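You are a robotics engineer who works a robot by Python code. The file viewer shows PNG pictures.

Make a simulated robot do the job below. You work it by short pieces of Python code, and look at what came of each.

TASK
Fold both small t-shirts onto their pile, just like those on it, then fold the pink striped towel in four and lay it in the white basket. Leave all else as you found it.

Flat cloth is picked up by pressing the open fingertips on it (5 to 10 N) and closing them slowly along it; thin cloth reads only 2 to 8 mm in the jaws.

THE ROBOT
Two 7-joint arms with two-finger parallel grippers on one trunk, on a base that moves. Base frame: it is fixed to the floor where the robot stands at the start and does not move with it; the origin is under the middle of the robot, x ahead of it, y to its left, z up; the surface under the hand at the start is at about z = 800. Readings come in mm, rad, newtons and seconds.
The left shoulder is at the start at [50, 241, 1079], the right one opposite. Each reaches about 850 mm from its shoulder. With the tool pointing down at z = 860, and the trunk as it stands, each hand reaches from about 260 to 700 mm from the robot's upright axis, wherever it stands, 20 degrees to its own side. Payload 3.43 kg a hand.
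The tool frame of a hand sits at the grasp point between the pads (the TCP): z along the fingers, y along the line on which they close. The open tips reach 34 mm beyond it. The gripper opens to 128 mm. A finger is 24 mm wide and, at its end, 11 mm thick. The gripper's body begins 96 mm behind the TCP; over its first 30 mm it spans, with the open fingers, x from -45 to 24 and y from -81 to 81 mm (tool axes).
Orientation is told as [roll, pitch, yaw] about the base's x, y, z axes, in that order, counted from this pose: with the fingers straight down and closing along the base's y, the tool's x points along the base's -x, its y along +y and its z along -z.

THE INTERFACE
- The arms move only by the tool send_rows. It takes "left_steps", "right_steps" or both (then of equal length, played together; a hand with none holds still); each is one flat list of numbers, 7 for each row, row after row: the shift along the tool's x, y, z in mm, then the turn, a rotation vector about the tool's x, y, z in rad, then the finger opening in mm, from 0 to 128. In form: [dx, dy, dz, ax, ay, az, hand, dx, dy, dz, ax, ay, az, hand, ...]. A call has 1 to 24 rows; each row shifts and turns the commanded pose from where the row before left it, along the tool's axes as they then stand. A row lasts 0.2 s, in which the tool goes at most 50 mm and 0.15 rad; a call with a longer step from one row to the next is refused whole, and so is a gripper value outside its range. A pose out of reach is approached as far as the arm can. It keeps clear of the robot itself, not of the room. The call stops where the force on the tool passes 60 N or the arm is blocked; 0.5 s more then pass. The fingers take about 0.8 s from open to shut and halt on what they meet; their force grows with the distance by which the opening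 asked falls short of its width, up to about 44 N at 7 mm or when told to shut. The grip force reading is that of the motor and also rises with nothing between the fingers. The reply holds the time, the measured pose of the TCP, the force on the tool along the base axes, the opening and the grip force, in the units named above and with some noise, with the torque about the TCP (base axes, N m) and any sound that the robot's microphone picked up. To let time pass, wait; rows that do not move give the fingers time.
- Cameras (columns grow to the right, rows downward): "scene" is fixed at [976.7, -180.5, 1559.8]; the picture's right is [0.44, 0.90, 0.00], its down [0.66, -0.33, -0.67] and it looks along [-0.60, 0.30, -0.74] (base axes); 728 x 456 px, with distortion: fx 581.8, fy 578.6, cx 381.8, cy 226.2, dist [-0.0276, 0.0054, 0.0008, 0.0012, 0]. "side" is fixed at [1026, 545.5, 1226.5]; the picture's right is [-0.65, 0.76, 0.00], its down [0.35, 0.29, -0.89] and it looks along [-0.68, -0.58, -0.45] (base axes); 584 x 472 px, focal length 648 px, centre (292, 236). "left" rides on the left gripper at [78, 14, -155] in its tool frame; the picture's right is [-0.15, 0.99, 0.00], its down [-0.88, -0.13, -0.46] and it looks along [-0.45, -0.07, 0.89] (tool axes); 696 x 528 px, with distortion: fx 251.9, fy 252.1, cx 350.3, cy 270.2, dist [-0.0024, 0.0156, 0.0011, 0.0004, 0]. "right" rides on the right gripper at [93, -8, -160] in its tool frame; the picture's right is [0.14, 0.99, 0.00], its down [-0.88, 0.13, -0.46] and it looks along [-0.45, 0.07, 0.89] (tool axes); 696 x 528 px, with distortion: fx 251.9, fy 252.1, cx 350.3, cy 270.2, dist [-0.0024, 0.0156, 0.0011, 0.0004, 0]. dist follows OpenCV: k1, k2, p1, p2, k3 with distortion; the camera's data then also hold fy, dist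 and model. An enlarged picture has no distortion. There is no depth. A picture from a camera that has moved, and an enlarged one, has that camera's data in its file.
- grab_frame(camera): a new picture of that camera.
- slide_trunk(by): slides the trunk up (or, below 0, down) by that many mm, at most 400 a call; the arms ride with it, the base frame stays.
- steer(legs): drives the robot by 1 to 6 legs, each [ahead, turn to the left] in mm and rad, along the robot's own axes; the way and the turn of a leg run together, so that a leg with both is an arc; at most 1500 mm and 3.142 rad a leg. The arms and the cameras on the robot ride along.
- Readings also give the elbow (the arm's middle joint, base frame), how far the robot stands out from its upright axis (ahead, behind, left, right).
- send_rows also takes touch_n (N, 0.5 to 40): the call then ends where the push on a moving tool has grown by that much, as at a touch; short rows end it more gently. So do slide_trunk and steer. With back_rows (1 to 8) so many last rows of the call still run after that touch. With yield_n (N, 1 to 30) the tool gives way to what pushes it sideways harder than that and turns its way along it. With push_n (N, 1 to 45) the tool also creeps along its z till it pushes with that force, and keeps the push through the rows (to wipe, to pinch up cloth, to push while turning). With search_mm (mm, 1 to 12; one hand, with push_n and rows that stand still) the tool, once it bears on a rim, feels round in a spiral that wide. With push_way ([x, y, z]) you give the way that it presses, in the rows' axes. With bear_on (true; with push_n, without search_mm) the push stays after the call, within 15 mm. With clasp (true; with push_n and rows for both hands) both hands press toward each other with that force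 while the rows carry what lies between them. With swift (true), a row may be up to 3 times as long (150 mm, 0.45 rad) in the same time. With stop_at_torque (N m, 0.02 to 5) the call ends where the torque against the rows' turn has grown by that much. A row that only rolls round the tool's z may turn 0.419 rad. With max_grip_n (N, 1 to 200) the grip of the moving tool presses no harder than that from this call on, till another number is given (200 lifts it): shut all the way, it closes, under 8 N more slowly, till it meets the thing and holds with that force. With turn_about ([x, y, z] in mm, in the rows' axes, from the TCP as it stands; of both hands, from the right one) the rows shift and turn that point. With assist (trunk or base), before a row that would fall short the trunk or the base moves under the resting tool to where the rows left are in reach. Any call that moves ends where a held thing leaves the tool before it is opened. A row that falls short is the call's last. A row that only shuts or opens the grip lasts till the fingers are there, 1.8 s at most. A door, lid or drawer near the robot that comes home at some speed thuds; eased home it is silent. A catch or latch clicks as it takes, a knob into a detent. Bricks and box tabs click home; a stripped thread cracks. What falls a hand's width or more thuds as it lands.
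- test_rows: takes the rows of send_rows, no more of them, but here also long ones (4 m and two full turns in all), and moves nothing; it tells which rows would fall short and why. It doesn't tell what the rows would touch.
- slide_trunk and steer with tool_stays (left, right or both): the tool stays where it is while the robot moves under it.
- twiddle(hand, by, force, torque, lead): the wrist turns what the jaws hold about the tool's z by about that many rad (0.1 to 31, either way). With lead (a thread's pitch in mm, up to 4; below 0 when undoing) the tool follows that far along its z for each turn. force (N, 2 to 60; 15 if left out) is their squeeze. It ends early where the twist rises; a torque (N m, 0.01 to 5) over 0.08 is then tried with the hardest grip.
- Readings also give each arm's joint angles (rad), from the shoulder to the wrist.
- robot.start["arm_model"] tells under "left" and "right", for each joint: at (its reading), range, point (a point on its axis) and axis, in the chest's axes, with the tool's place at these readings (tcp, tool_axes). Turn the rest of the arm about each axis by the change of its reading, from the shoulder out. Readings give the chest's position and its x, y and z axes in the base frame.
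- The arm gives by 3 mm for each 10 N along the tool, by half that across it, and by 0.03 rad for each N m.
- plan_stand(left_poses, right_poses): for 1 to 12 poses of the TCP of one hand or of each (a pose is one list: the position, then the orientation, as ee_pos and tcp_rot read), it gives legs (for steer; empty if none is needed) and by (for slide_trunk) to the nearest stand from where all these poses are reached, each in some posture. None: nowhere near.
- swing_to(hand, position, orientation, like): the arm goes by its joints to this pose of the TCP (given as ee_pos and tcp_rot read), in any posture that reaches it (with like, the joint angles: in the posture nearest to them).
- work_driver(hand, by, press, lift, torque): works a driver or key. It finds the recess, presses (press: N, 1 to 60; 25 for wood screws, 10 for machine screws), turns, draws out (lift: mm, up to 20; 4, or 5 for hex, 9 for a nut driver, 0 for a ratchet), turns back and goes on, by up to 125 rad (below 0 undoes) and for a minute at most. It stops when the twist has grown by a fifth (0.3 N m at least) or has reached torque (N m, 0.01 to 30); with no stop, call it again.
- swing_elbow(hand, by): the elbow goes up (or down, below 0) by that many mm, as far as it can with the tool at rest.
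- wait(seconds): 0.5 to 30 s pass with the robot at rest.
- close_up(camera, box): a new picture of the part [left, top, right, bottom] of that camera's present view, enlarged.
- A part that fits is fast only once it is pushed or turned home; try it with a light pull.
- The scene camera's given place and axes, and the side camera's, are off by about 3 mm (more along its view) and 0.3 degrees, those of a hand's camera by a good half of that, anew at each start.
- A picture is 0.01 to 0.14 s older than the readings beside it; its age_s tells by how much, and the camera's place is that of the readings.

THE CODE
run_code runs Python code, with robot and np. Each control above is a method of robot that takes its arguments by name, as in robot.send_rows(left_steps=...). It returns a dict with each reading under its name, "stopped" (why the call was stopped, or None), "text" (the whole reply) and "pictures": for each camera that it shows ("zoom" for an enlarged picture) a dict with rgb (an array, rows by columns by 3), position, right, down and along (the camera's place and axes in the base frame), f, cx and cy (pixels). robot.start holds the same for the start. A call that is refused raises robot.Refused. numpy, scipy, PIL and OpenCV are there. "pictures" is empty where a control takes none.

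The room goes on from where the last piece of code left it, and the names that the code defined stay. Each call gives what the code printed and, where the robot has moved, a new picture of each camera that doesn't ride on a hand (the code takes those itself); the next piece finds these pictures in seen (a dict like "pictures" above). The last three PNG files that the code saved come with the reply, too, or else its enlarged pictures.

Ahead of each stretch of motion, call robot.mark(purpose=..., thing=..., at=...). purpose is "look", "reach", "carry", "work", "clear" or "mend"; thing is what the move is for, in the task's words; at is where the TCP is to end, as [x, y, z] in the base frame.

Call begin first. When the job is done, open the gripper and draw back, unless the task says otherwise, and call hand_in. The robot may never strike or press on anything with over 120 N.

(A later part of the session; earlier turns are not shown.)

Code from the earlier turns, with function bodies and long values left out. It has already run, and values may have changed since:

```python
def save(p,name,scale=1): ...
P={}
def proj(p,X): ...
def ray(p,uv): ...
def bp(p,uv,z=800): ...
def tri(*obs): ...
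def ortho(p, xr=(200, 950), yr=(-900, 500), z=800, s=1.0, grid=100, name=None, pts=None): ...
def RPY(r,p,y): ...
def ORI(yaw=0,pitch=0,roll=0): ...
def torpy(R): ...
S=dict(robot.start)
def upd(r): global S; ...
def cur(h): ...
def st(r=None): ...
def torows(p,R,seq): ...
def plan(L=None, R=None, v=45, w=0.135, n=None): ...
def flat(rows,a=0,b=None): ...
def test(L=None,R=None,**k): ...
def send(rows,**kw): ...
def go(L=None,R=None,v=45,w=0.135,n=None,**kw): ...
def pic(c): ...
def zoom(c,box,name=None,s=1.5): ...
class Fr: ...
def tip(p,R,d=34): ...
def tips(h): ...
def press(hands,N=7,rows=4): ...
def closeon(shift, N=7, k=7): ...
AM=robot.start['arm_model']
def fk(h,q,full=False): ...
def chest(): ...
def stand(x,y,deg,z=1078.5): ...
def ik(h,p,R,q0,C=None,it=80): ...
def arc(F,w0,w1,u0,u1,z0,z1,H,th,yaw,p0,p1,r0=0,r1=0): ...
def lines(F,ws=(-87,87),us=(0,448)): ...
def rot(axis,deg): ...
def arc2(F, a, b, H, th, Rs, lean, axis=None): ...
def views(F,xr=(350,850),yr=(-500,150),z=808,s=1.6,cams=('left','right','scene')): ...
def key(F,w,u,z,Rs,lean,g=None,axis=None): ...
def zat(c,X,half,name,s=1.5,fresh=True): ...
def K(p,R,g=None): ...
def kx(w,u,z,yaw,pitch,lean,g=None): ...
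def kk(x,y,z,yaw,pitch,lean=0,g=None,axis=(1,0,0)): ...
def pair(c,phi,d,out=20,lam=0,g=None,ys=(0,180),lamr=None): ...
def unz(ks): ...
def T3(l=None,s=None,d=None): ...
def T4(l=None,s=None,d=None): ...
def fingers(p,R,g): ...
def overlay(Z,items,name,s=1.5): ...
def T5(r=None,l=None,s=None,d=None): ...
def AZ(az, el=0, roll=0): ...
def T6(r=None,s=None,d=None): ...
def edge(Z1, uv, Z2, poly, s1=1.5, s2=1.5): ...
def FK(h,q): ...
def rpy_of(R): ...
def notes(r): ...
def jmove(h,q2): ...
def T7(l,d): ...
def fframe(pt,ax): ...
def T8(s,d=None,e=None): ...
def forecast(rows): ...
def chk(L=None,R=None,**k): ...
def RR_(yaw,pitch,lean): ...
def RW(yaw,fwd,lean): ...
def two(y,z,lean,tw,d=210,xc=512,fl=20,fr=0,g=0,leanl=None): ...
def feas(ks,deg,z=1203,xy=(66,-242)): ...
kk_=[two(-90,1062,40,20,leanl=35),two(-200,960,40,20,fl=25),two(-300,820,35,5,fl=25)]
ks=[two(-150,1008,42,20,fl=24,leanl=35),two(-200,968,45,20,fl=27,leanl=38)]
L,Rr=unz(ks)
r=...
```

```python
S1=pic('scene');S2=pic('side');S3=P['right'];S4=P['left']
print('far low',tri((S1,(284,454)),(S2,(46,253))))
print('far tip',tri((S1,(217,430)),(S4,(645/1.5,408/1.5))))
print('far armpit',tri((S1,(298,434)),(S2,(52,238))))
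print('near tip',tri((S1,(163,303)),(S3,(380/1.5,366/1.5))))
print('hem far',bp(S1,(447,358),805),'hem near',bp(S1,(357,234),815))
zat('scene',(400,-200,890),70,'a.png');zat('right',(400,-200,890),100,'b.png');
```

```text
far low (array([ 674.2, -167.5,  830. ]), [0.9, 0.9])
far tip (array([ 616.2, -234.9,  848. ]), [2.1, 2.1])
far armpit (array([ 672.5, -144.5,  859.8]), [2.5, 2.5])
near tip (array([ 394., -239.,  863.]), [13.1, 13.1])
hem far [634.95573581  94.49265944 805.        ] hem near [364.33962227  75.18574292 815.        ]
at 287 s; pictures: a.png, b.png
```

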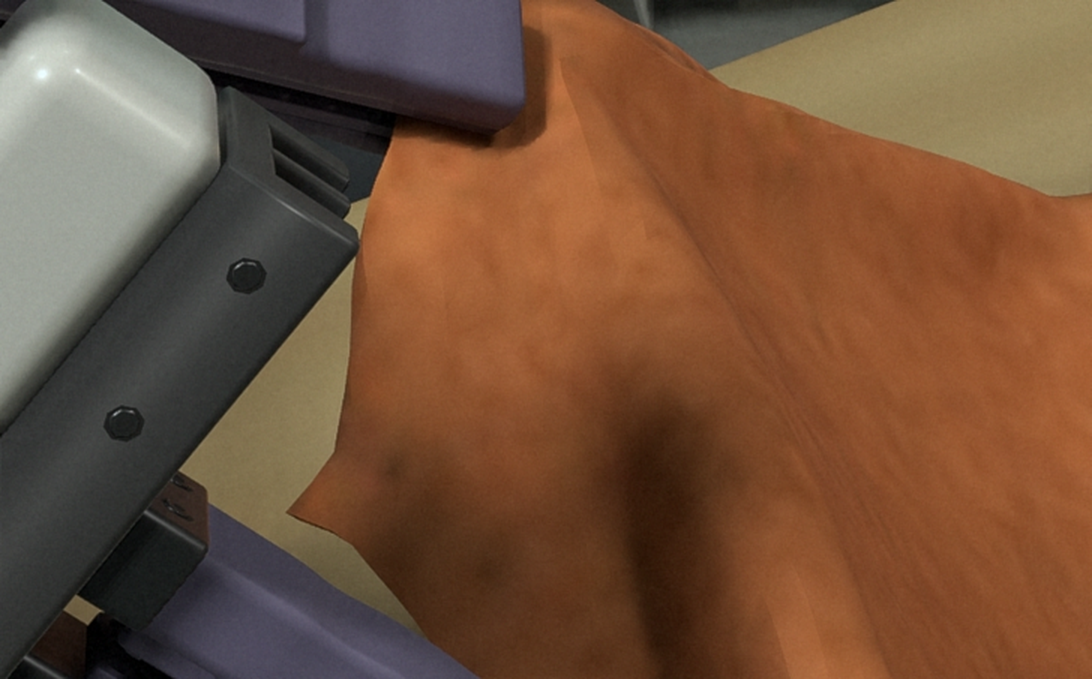

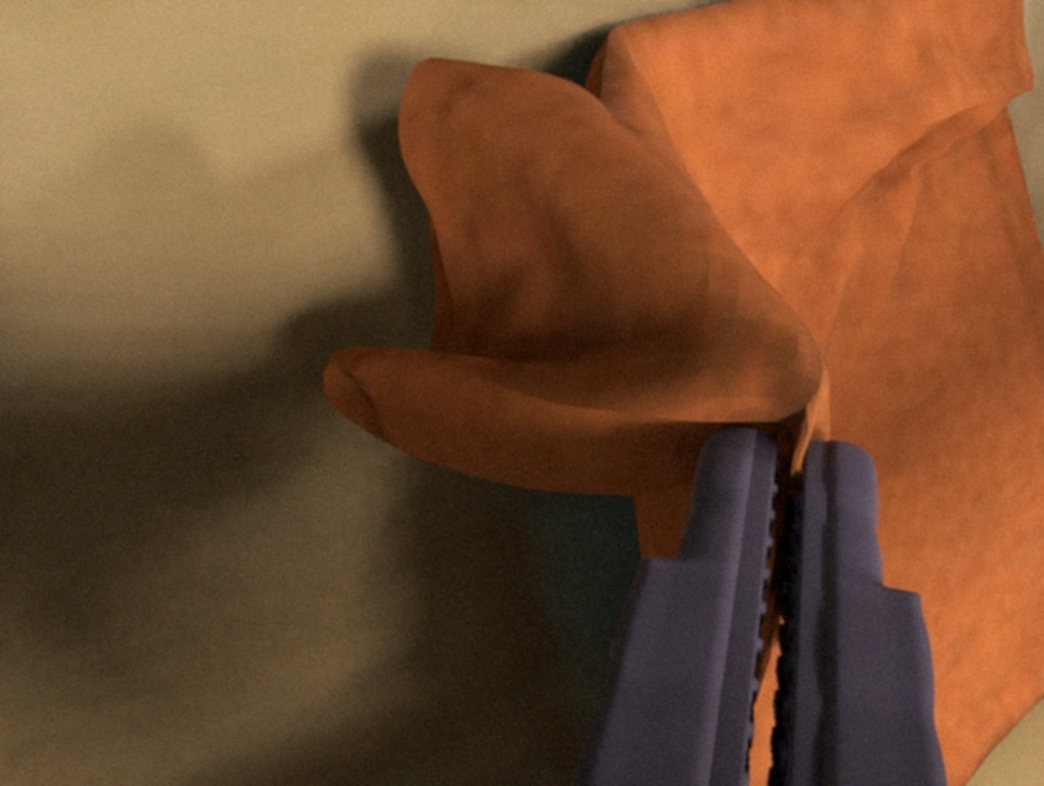

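```python
def kl(x,y,z,lean,tw,f,g=0): return K((x,y,z),rot((1,0,0),lean)@rot((0,1,0),-f)@ORI(180+tw),g)
def kr(x,y,z,lean,tw,f,g=0): return K((x,y,z),rot((1,0,0),lean)@rot((0,1,0),-f)@ORI(-tw),g)
L=[kl(620,-232,920,36,40,22),kl(562,-252,897,35,40,18),kl(540,-278,855,33,30,18),kl(558,-293,826,32,15,20)]
Rr=[kr(408,-205,965,35,10,8),kr(385,-210,962,30,5,12),kr(385,-218,957,30,5,12),kr(405,-224,948,30,10,10)]
if chk(L,Rr,v=22):
    robot.mark(purpose='work',thing='orange t-shirt',at=[float(v) for v in L[-1][0]])
    r=go(L,Rr,v=22);notes(r);st()
    zat('side',(560,-220,850),150,'a.png');save(pic('right'),'b.png',1.5);save(pic('left'),'c.png',1.5)
```

```text
11 rows; every row is in reach
   left lowest elbow (10, array([ 447., -163., 1182.])) limit margin (np.float64(0.22), 'j2', 10) q end [ 1.53 -0.19 -2.11  1.19 -1.74  1.63  1.82]
   right lowest elbow (0, array([ 310., -669., 1171.])) limit margin (np.float64(0.28), 'j4', 7) q end [ 1.58  0.39 -1.67  2.14 -1.79  0.96 -1.34]
  ! left joints allow a turn about the tool's z of: [4.712, -1.222]
  ! right joints allow a turn about the tool's z of: [0.349, -0.698]
  ! stops so far: 2
t 289.2 stop None base [69.6, -242.4, -0.239] chest [66.8, -242.3, 1201.1]
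  left [ 546.5 -309.2  852.7] rpy [ -29.    24.9 -177.4] F [-2.6  3.5  1.3] w 2.3 gf 44.0 elb [447.0, -162.0, 1180.0] q [ 1.53 -0.18 -2.1   1.19 -1.75  1.64  1.82]
  right [ 399.7 -240.5  976.9] rpy [ 31.5  -3.6 -13.8] F [0.2 0.9 0.2] w 3.0 gf 31.8 elb [321.0, -655.0, 1204.0] q [ 1.59  0.39 -1.67  2.14 -1.79  0.96 -1.34]
at 291 s; pictures: scene, side, a.png, b.png, c.png
```

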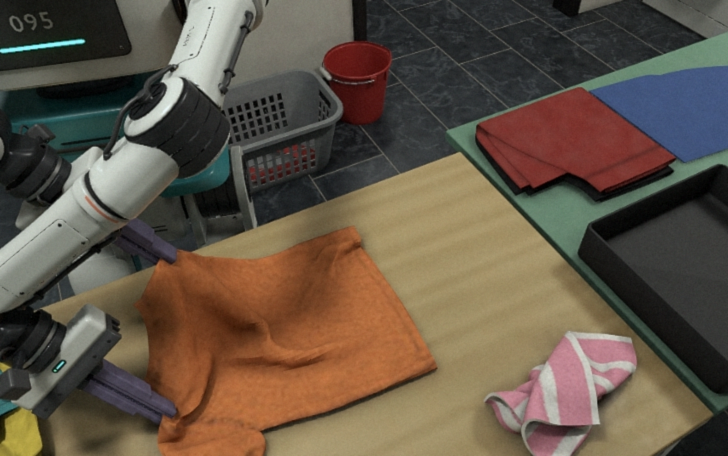

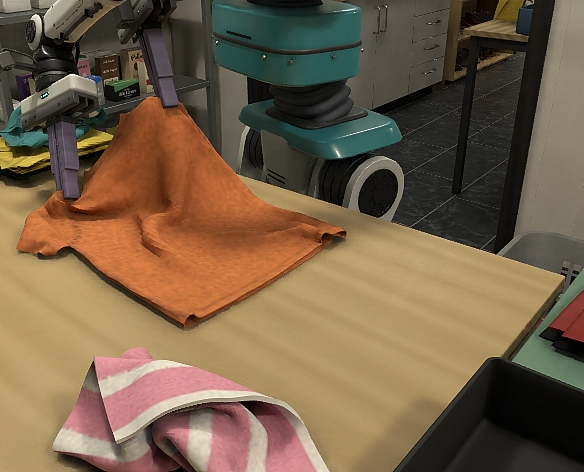

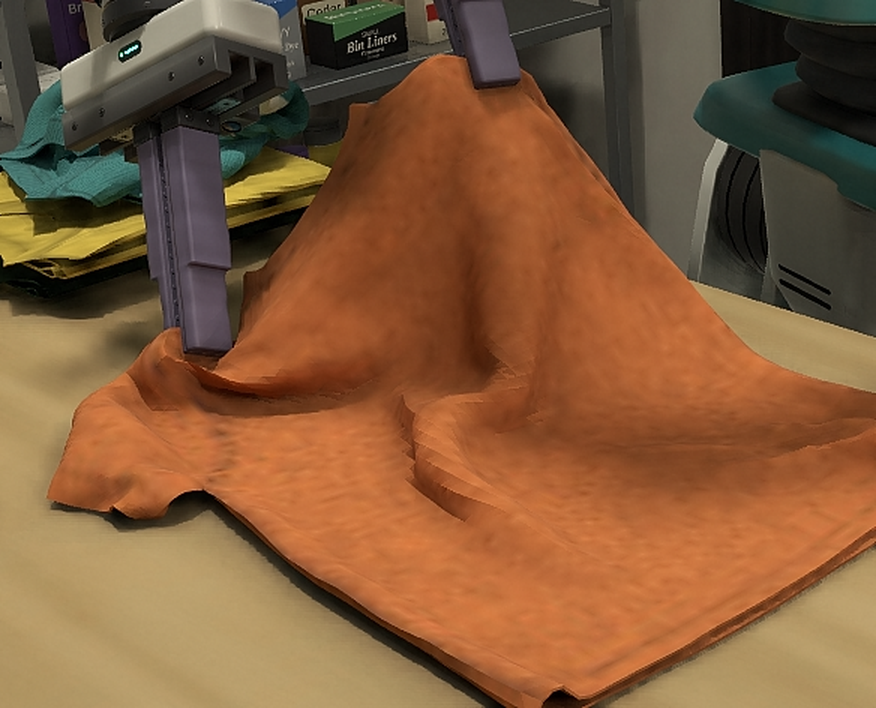

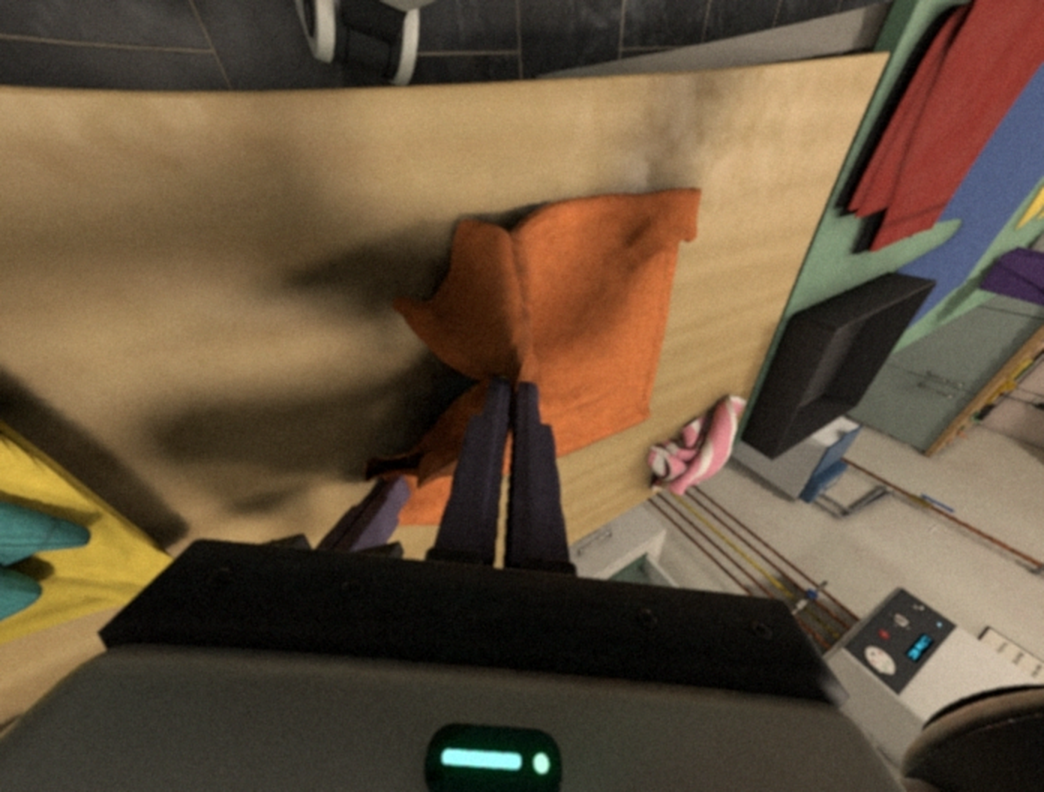

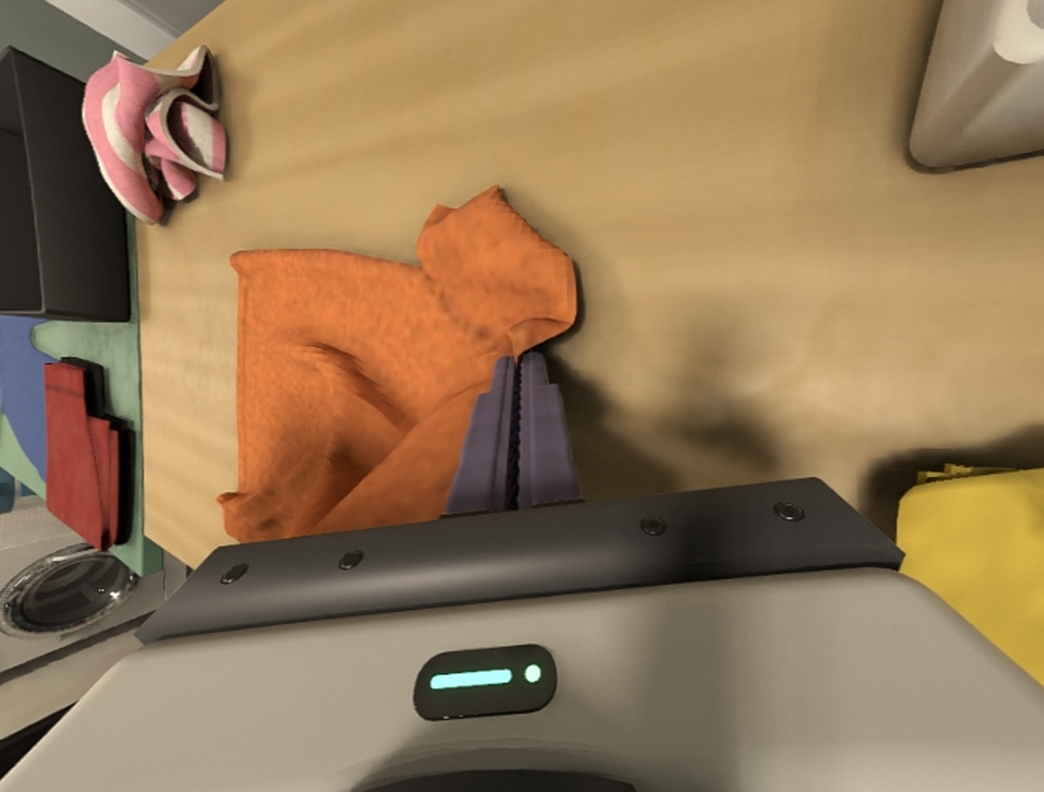

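```python
L=[kl(585,-295,826,32,12,20),kl(612,-298,826,32,8,20),kl(625,-303,824,32,4,20),kl(622,-312,820,32,0,20),kl(616,-332,817,32,0,20)]
Rr=[kr(415,-245,912,30,25,10),kr(450,-265,885,30,30,10),kr(452,-290,845,30,20,8),kr(420,-310,822,30,5,5),kr(406,-332,817,28,0,3)]
if chk(L,Rr,v=22):
    robot.mark(purpose='work',thing='orange t-shirt',at=[float(v) for v in L[-1][0]])
    r=go(L,Rr,v=22);notes(r);st()
    zat('side',(520,-150,820),210,'a.png');save(pic('right'),'b.png',1.5);save(pic('left'),'c.png',1.5)
```

```text
12 rows; left hand would fall short: row 11, 12 (row 11: the arm would meet the robot's body; short by 4.0 mm and 0.0 rad; the last pose is in reach with the trunk moved by -50.0 mm; with assist the robot looks for a place from which the rows are in reach)
   left lowest elbow (11, array([ 410., -212., 1145.])) limit margin (np.float64(0.02), 'j2', 11) q end [ 1.41 -0.38 -2.13  0.62 -1.76  1.58  1.22]
   right lowest elbow (9, array([ 275., -704., 1144.])) limit margin (np.float64(0.38), 'j4', 0) q end [ 1.39  0.64 -1.87  1.99 -1.69  0.8  -2.04]
at 291 s; pictures: scene, side
```

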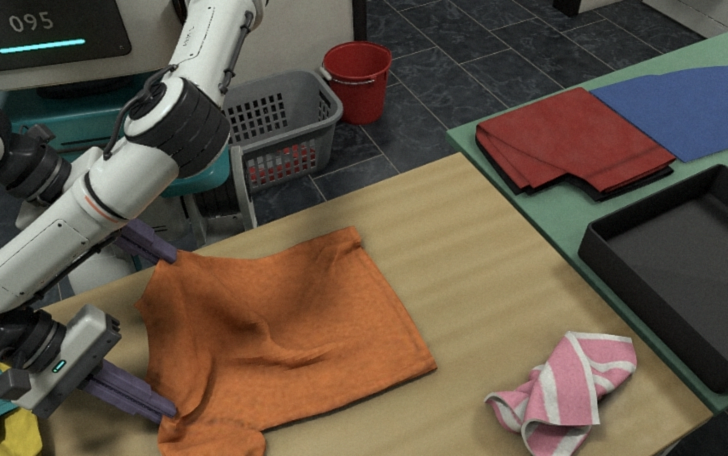

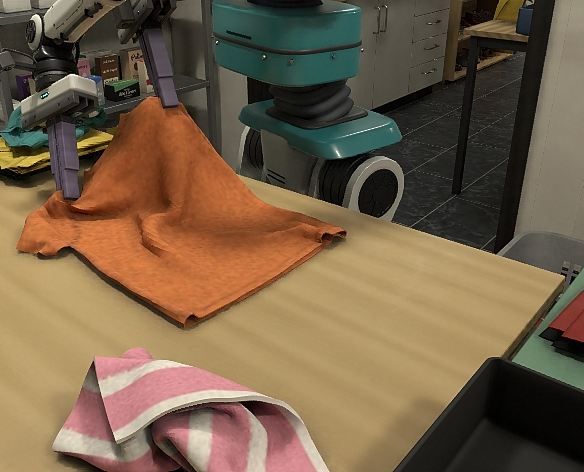

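```python
L=[kl(585,-295,826,32,12,22),kl(612,-298,826,31,8,24),kl(625,-303,824,30,4,25),kl(624,-312,820,28,0,26),kl(620,-330,817,27,0,26)]
Rr=[kr(415,-245,912,30,25,10),kr(450,-265,885,30,30,10),kr(452,-290,845,30,20,8),kr(420,-310,822,30,5,5),kr(408,-330,817,28,0,3)]
if chk(L,Rr,v=22):
    robot.mark(purpose='work',thing='orange t-shirt',at=[float(v) for v in L[-1][0]])
    r=go(L,Rr,v=22);notes(r);st()
    zat('side',(520,-150,820),210,'a.png');save(pic('right'),'b.png',1.5);save(pic('left'),'c.png',1.5)
```

```text
12 rows; right hand would fall short: row 5 (row 5: the arm would meet the other arm; short by 12.0 mm and 0.017 rad; another posture of the arm reaches the last pose; with assist the robot looks for a place from which the rows are in reach)
   left lowest elbow (11, array([ 437., -179., 1169.])) limit margin (np.float64(0.15), 'j2', 11) q end [ 1.5  -0.25 -2.14  0.96 -1.82  1.49  1.44]
   right lowest elbow (9, array([ 275., -704., 1144.])) limit margin (np.float64(0.38), 'j4', 0) q end [ 1.39  0.64 -1.87  1.99 -1.69  0.8  -2.04]
at 291 s; pictures: scene, side
```

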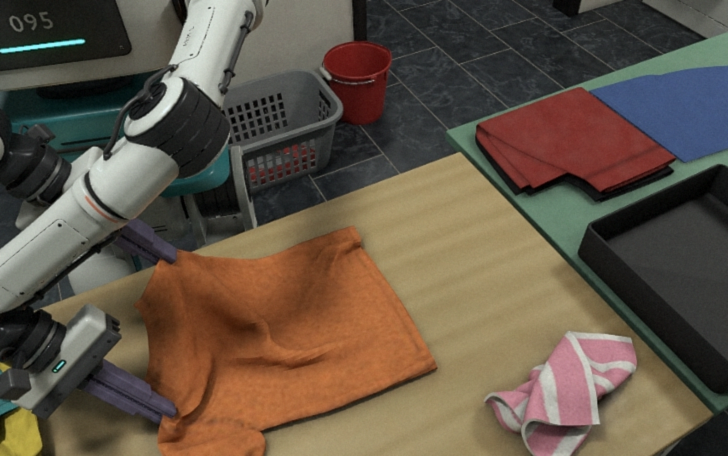

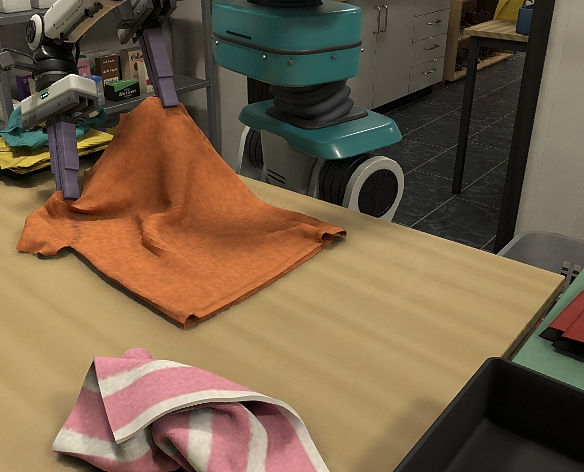

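```python
L=[kl(588,-295,826,32,12,20),kl(615,-298,826,31,8,20),kl(626,-303,824,30,4,21),kl(624,-312,820,28,0,23),kl(620,-330,817,27,0,25)]
Rr=[kr(415,-245,912,30,25,10),kr(446,-265,885,30,28,12),kr(448,-290,845,30,18,10),kr(420,-310,822,30,5,7),kr(408,-330,817,28,0,4)]
if chk(L,Rr,v=22):
    robot.mark(purpose='work',thing='orange t-shirt',at=[float(v) for v in L[-1][0]])
    r=go(L,Rr,v=22);notes(r);st()
    zat('side',(520,-150,820),210,'a.png');save(pic('right'),'b.png',1.5);save(pic('left'),'c.png',1.5)
```

```text
12 rows; every row is in reach
   left lowest elbow (11, array([ 436., -180., 1167.])) limit margin (np.float64(0.15), 'j2', 11) q end [ 1.49 -0.25 -2.13  0.94 -1.81  1.49  1.42]
   right lowest elbow (9, array([ 274., -706., 1149.])) limit margin (np.float64(0.38), 'j4', 0) q end [ 1.42  0.64 -1.9   2.   -1.72  0.77 -2.01]
  ! left joints allow a turn about the tool's z of: [4.363, -1.571]
  ! right joints allow a turn about the tool's z of: [2.443, -1.047]
  ! stops so far: 2
t 293.8 stop None base [69.6, -242.4, -0.239] chest [66.9, -242.3, 1203.1]
  left [ 605.3 -343.7  844.4] rpy [-29.3  22.  167.8] F [-1.9  3.8 -0.3] w 2.3 gf 44.1 elb [437.0, -176.0, 1162.0] q [ 1.47 -0.24 -2.08  0.94 -1.87  1.51  1.41]
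  right [ 405.4 -346.1  847.5] rpy [27.9 -3.4 -1.8] F [2.  2.2 0.3] w 3.0 gf 31.1 elb [269.0, -713.0, 1156.0] q [ 1.41  0.64 -1.9   2.   -1.72  0.78 -2.01]
at 294 s; pictures: scene, side, a.png, b.png, c.png
```

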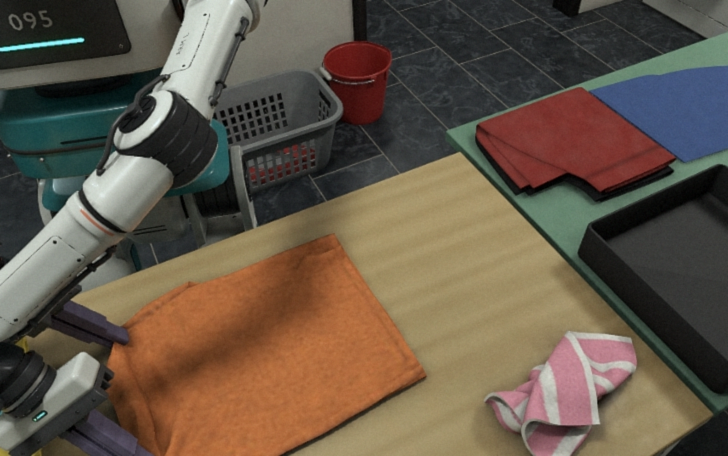

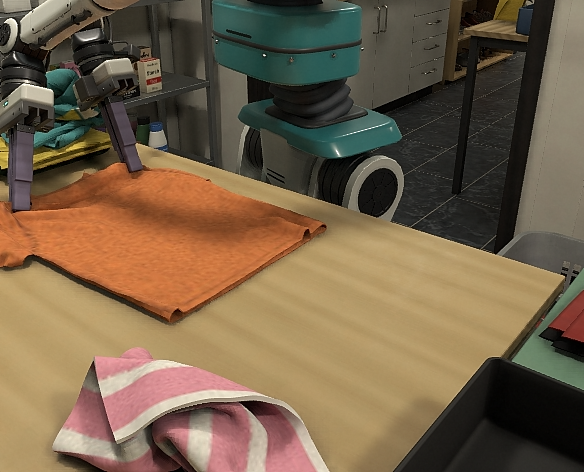

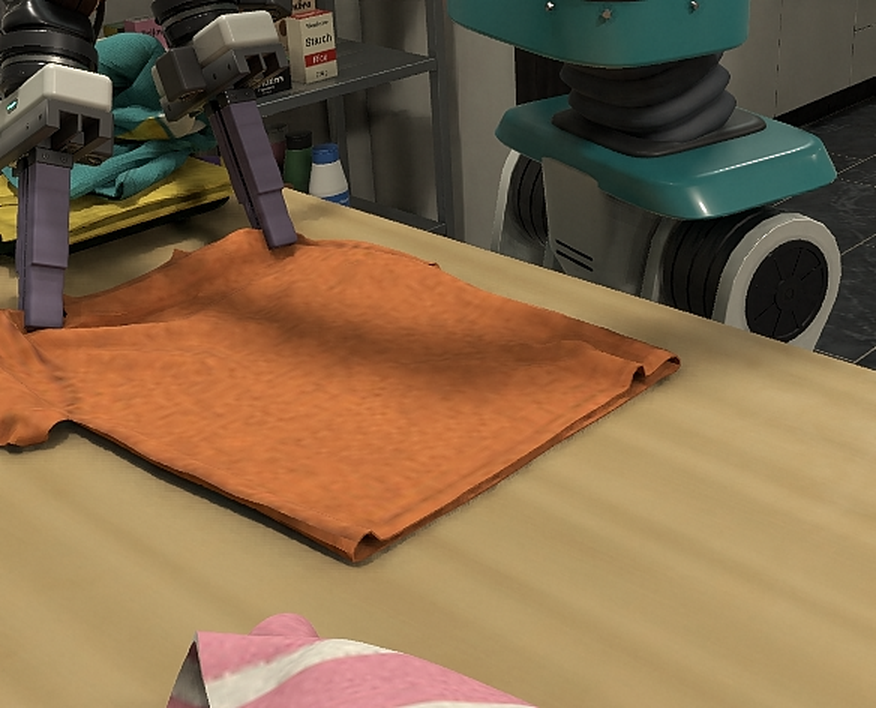

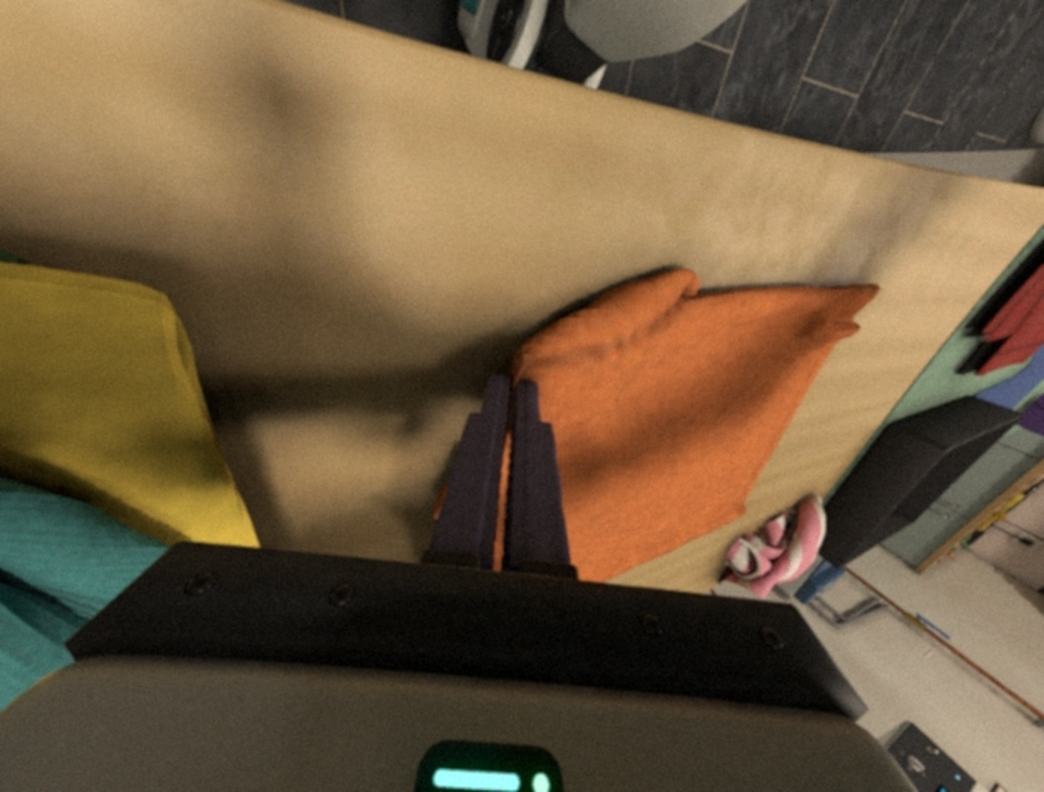

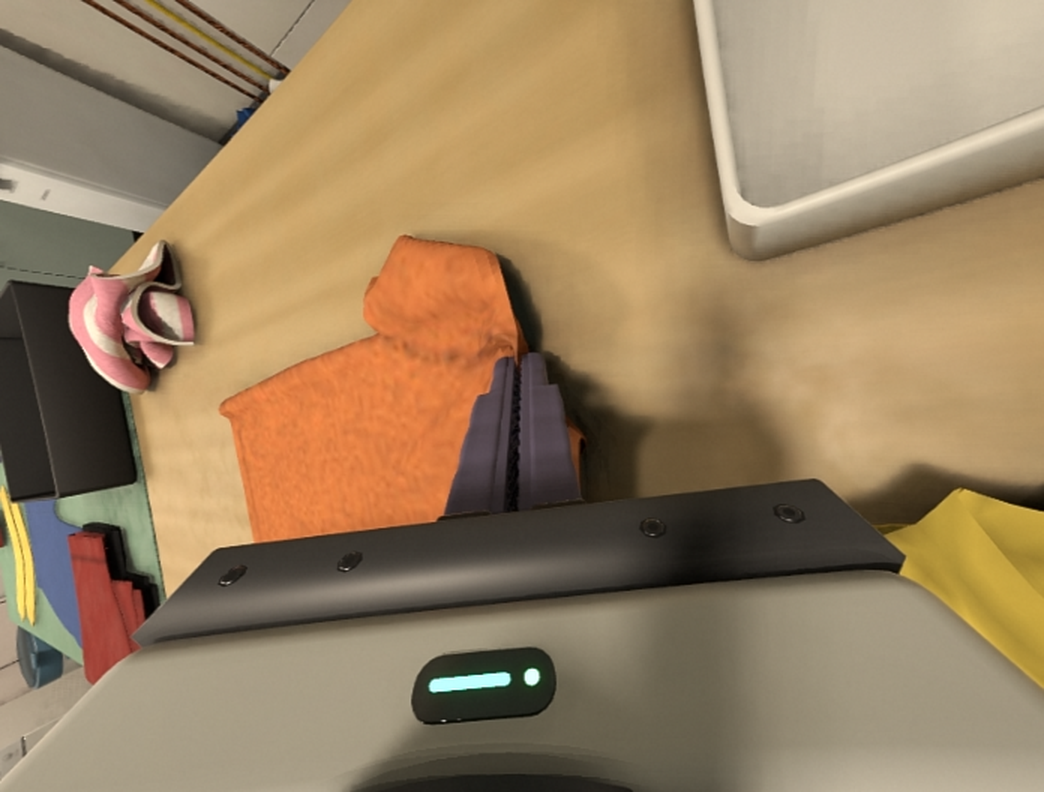

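```python
Rr=[kr(425,-300,880,30,10,8),kr(438,-275,935,30,30,12)]
if chk(None,Rr,v=25):
    robot.mark(purpose='mend',thing='orange t-shirt',at=[float(v) for v in Rr[-1][0]])
    r=go(None,Rr,v=25);notes(r);st()
    Zb=zat('right',(400,-260,860),130,'b.png');Zc=zat('scene',(400,-260,860),90,'a.png')
```

```text
6 rows; right hand would fall short: row 5, 6 (row 5: the arm would meet the other arm; short by 5.0 mm and 0.035 rad; the last pose is in reach with the trunk moved by -250.0 mm; with assist the robot looks for a place from which the rows are in reach)
   right lowest elbow (0, array([ 272., -711., 1163.])) limit margin (np.float64(0.4), 'j4', 5) q end [ 1.57  0.54 -1.71  2.11 -1.76  0.9  -1.18]
at 294 s; pictures: scene, side
```

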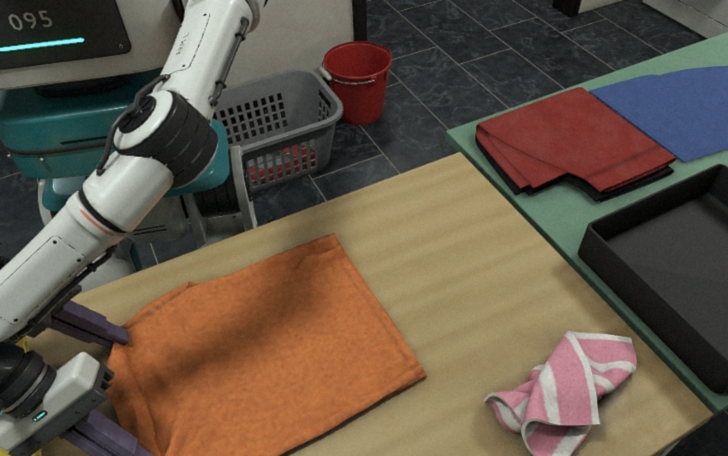

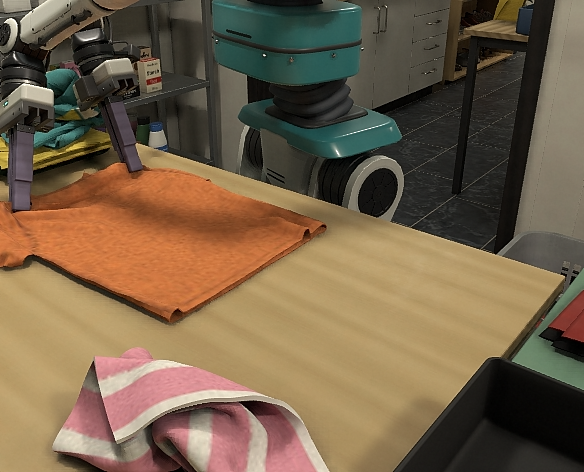

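```python
L=[kl(620,-336,819,27,0,25,g=26),kl(620,-348,860,25,0,24,g=30),kl(610,-290,940,15,-15,20,g=32),kl(590,-150,1010,0,-45,15,g=32)]
Rr=[(None,None,None),(None,None,None),kr(420,-305,872,30,10,8),kr(425,-275,935,30,30,12)]
if chk(L,Rr,v=40,n=[3,0,0,0]):
    robot.mark(purpose='mend',thing='orange t-shirt',at=[float(v) for v in Rr[-1][0]])
    r=go(L,Rr,v=40,n=[3,0,0,0]);notes(r);st()
    Zb=zat('right',(400,-260,860),130,'b.png');Zc=zat('scene',(400,-260,860),90,'a.png');ortho(pic('left'),(250,880),(-480,150),808,1.4,50,'c.png')
```

```text
13 rows; every row is in reach
   left lowest elbow (2, array([ 433., -183., 1161.])) limit margin (np.float64(0.14), 'j2', 2) q end [ 1.94  0.81 -1.8   1.94 -1.58  1.46  0.56]
   right lowest elbow (0, array([ 269., -713., 1156.])) limit margin (np.float64(0.35), 'j4', 12) q end [ 1.56  0.56 -1.7   2.16 -1.79  0.92 -1.14]
  ! left joints allow a turn about the tool's z of: [3.491, -2.443]
  ! right joints allow a turn about the tool's z of: [4.712, -1.92]
  ! stops so far: 2
t 297.2 stop None base [69.6, -242.5, -0.239] chest [67.0, -243.0, 1203.7]
  left [ 580.9 -150.8 1043. ] rpy [-10.5  10.6 134.1] F [-0.7  3.  -0.6] w 32.3 gf 0.1 elb [430.0, 137.0, 1277.0] q [ 1.92  0.82 -1.78  1.94 -1.58  1.47  0.56]
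  right [ 417.8 -292.4  963.6] rpy [ 32.    5.2 -31.9] F [-0.5 -0.4 -1.1] w 3.0 gf 32.1 elb [290.0, -696.0, 1197.0] q [ 1.56  0.56 -1.7   2.17 -1.81  0.92 -1.13]
at 298 s; pictures: scene, side, b.png, a.png, c.png
```

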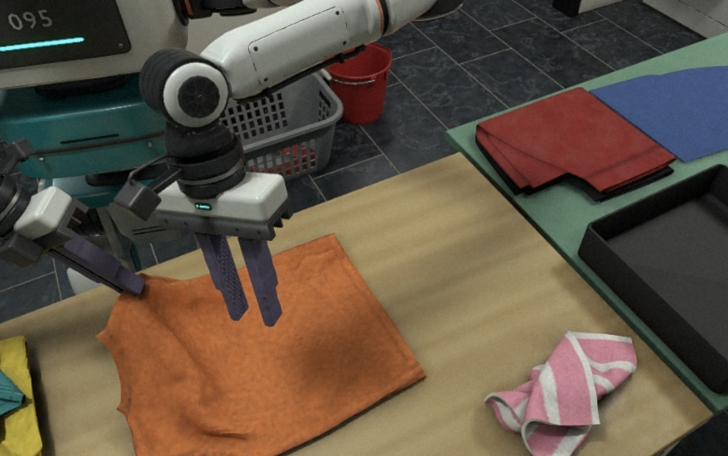

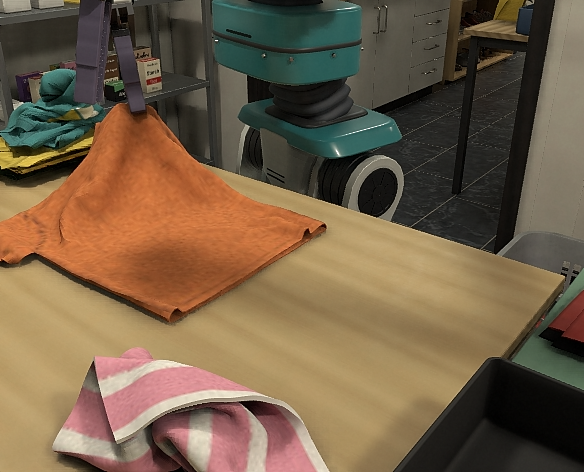

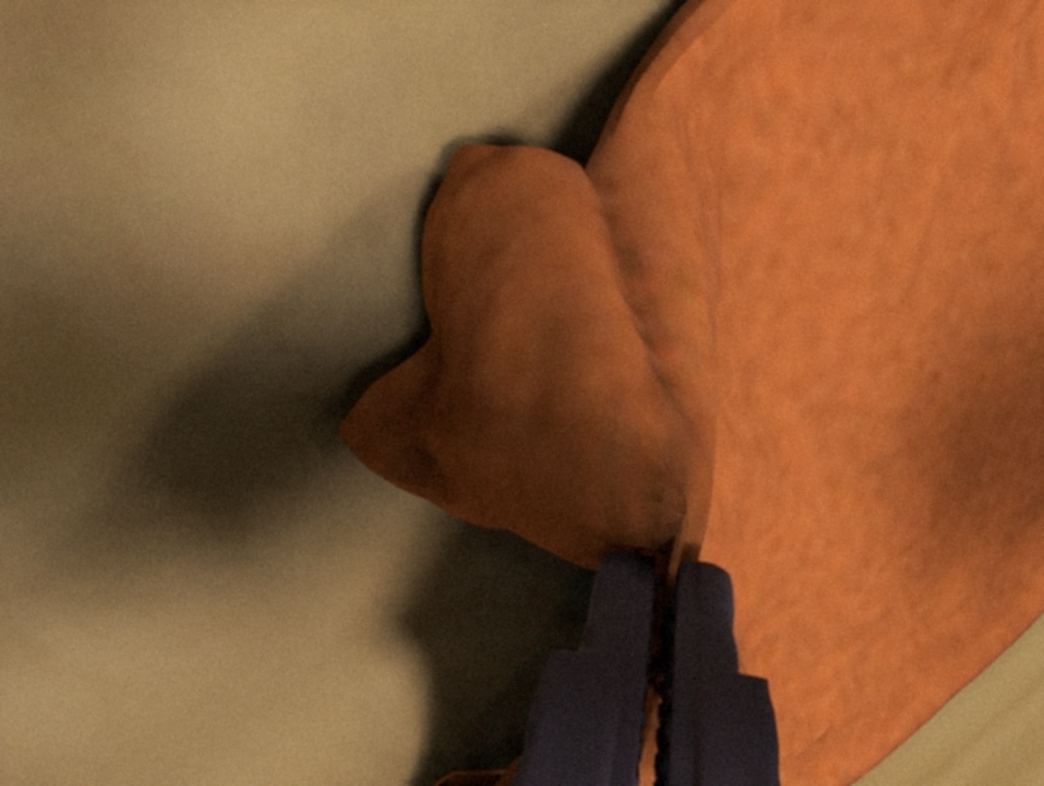

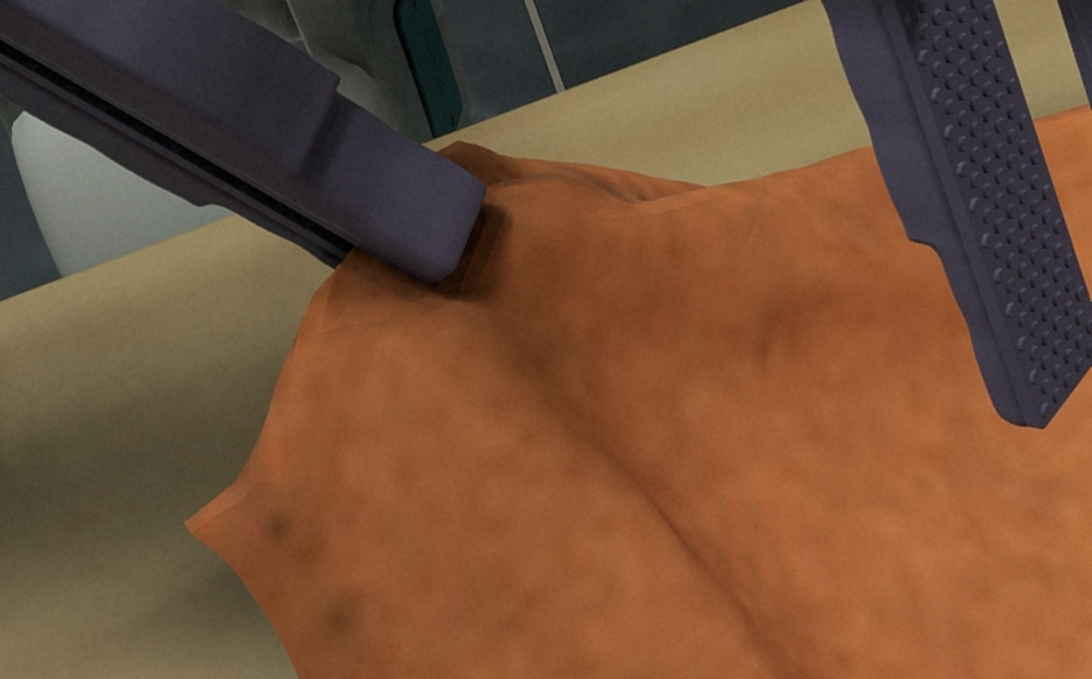

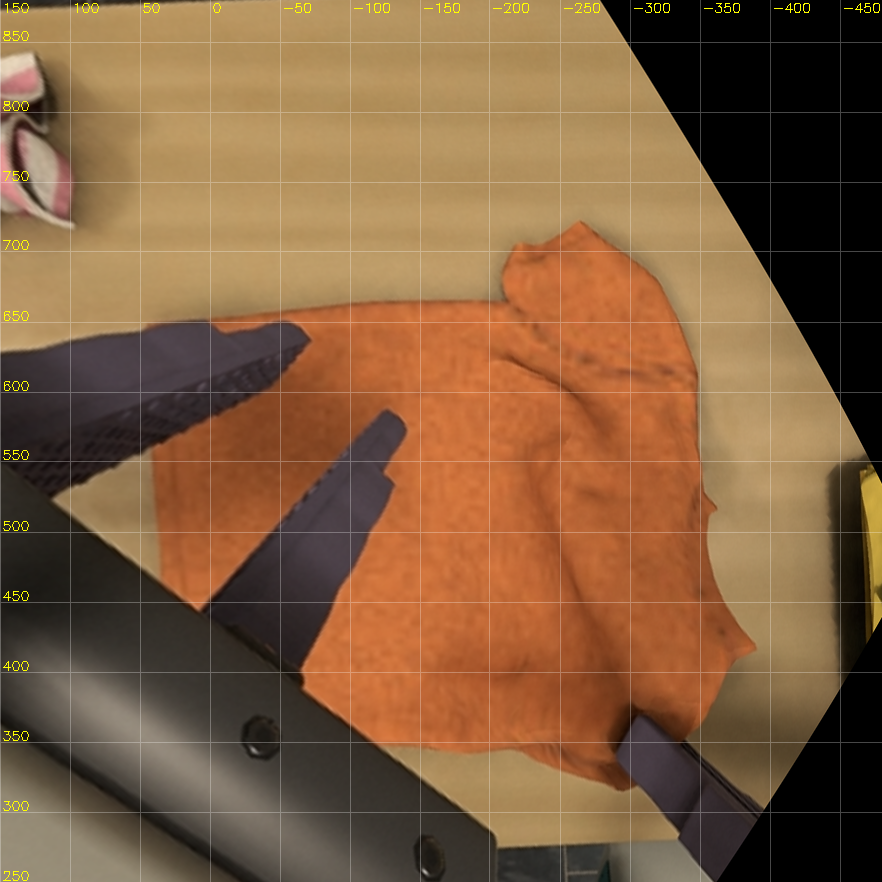

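```python
print(bp(Zb,np.array((342,432))/1.5,806),bp(Zb,np.array((460,146))/1.5,806),bp(Zb,np.array((428,335))/1.5,806))
Rr=[kr(462,-280,918,30,35,10),kr(492,-292,885,28,35,8),kr(495,-305,850,28,25,5)]
if chk(None,Rr,v=20):
    robot.mark(purpose='mend',thing='orange t-shirt',at=[float(v) for v in Rr[-1][0]])
    r=go(None,Rr,v=20);notes(r);st()
    Zb=zat('right',(420,-280,820),150,'b.png');Zc=zat('scene',(420,-260,830),100,'a.png')
```

```text
[ 401.01908128 -298.44310468  806.        ] [ 352.92871683 -228.00045336  806.        ] [ 390.99481426 -262.51541736  806.        ]
8 rows; every row is in reach
   right lowest elbow (7, array([ 305., -672., 1154.])) limit margin (np.float64(0.41), 'j4', 0) q end [ 1.41  0.46 -1.73  1.7  -1.54  0.9  -1.74]
  ! right joints allow a turn about the tool's z of: [4.712, -1.222]
  ! stops so far: 2
t 300.3 stop None base [69.6, -242.4, -0.239] chest [66.8, -242.4, 1203.7]
  left [ 580.9 -150.3 1042.8] rpy [-10.5  10.6 134.3] F [-1.5  2.4 -0.1] w 32.3 gf 0.0 elb [430.0, 137.0, 1277.0] q [ 1.92  0.82 -1.78  1.94 -1.58  1.47  0.57]
  right [ 491.1 -320.5  880. ] rpy [ 27.5   7.3 -24.8] F [1.  0.1 2.5] w 3.0 gf 31.5 elb [303.0, -673.0, 1152.0] q [ 1.4   0.47 -1.72  1.71 -1.56  0.91 -1.73]
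at 301 s; pictures: scene, side, b.png, a.png
```

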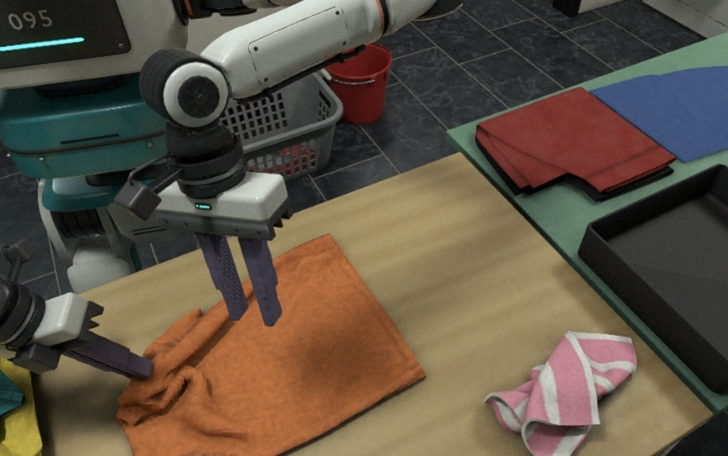

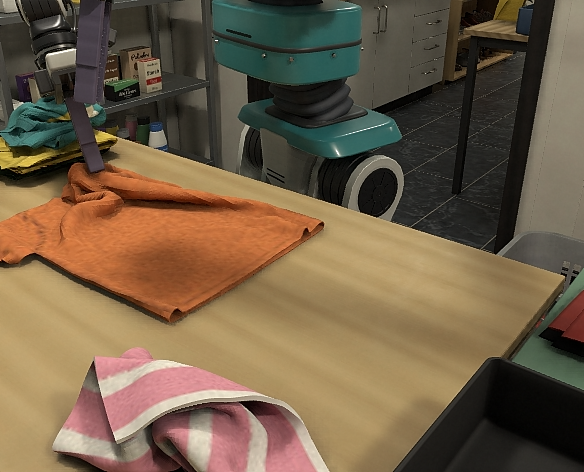

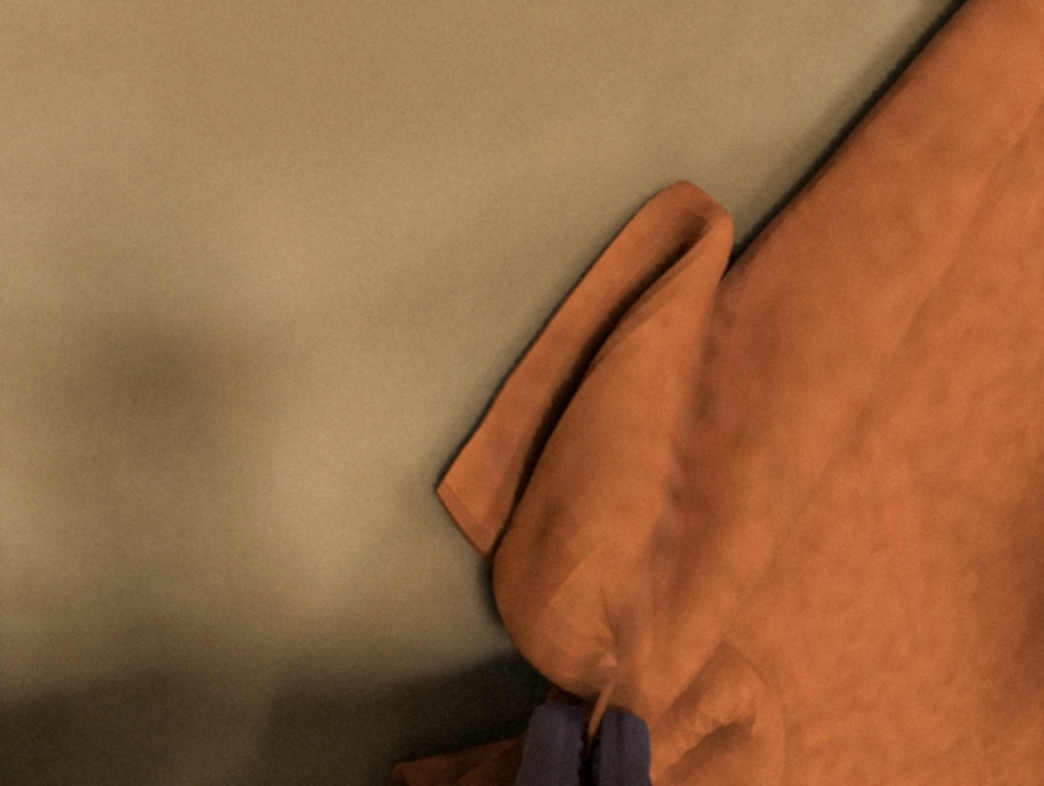

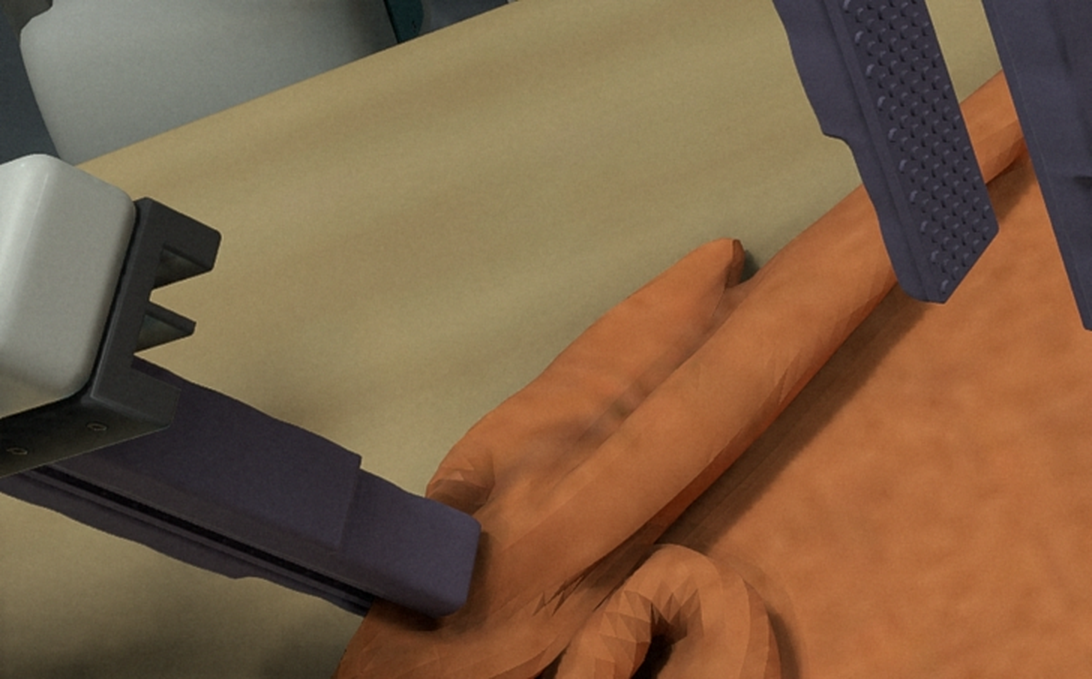

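```python
print(bp(Zb,np.array((437,490))/1.5,804),bp(Zb,np.array((683,182))/1.5,806),bp(Zb,np.array((492,560))/1.5,804))
Rr=[kr(508,-308,835,28,20,3),kr(508,-312,836,28,20,3,g=26),kr(500,-322,885,22,35,3,g=30),K((410,-285,900),ORI(-75,0),24)]
if chk(None,Rr,v=35,n=[0,3,0,0]):
    robot.mark(purpose='mend',thing='orange t-shirt',at=[float(v) for v in Rr[-1][0]])
    r=go(None,Rr,v=35,n=[0,3,0,0]);notes(r);st()
    Zb=zat('right',(410,-270,810),110,'b.png');ortho(P['right'],(250,600),(-430,-100),805,2.6,50,'a.png');ortho(pic('left'),(450,800),(-430,-100),808,2.6,50,'c.png')
```

```text
[ 435.15480967 -304.17525924  804.        ] [ 390.74620104 -217.76279954  806.        ] [ 456.55733071 -297.42868085  804.        ]
13 rows; every row is in reach
   right lowest elbow (0, array([ 309., -662., 1142.])) limit margin (np.float64(0.5), 'j2', 12) q end [ 1.7   0.1  -1.8   1.81 -1.5   1.33 -0.38]
  ! right joints allow a turn about the tool's z of: [3.665, -2.618]
  ! stops so far: 2
t 304.4 stop None base [69.6, -242.4, -0.239] chest [66.9, -242.5, 1202.6]
  left [ 581.1 -150.5 1042.9] rpy [-10.5  10.6 134.3] F [-2.6  2.7 -0.3] w 32.3 gf 0.1 elb [430.0, 137.0, 1276.0] q [ 1.92  0.82 -1.78  1.94 -1.58  1.48  0.56]
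  right [ 410.5 -285.3  934.4] rpy [ -0.2   0.1 -74.6] F [ 0.   0.7 -1.1] w 24.1 gf 0.0 elb [355.0, -571.0, 1244.0] q [ 1.72  0.1  -1.81  1.81 -1.48  1.32 -0.39]
at 304 s; pictures: scene, side, b.png, a.png, c.png
```

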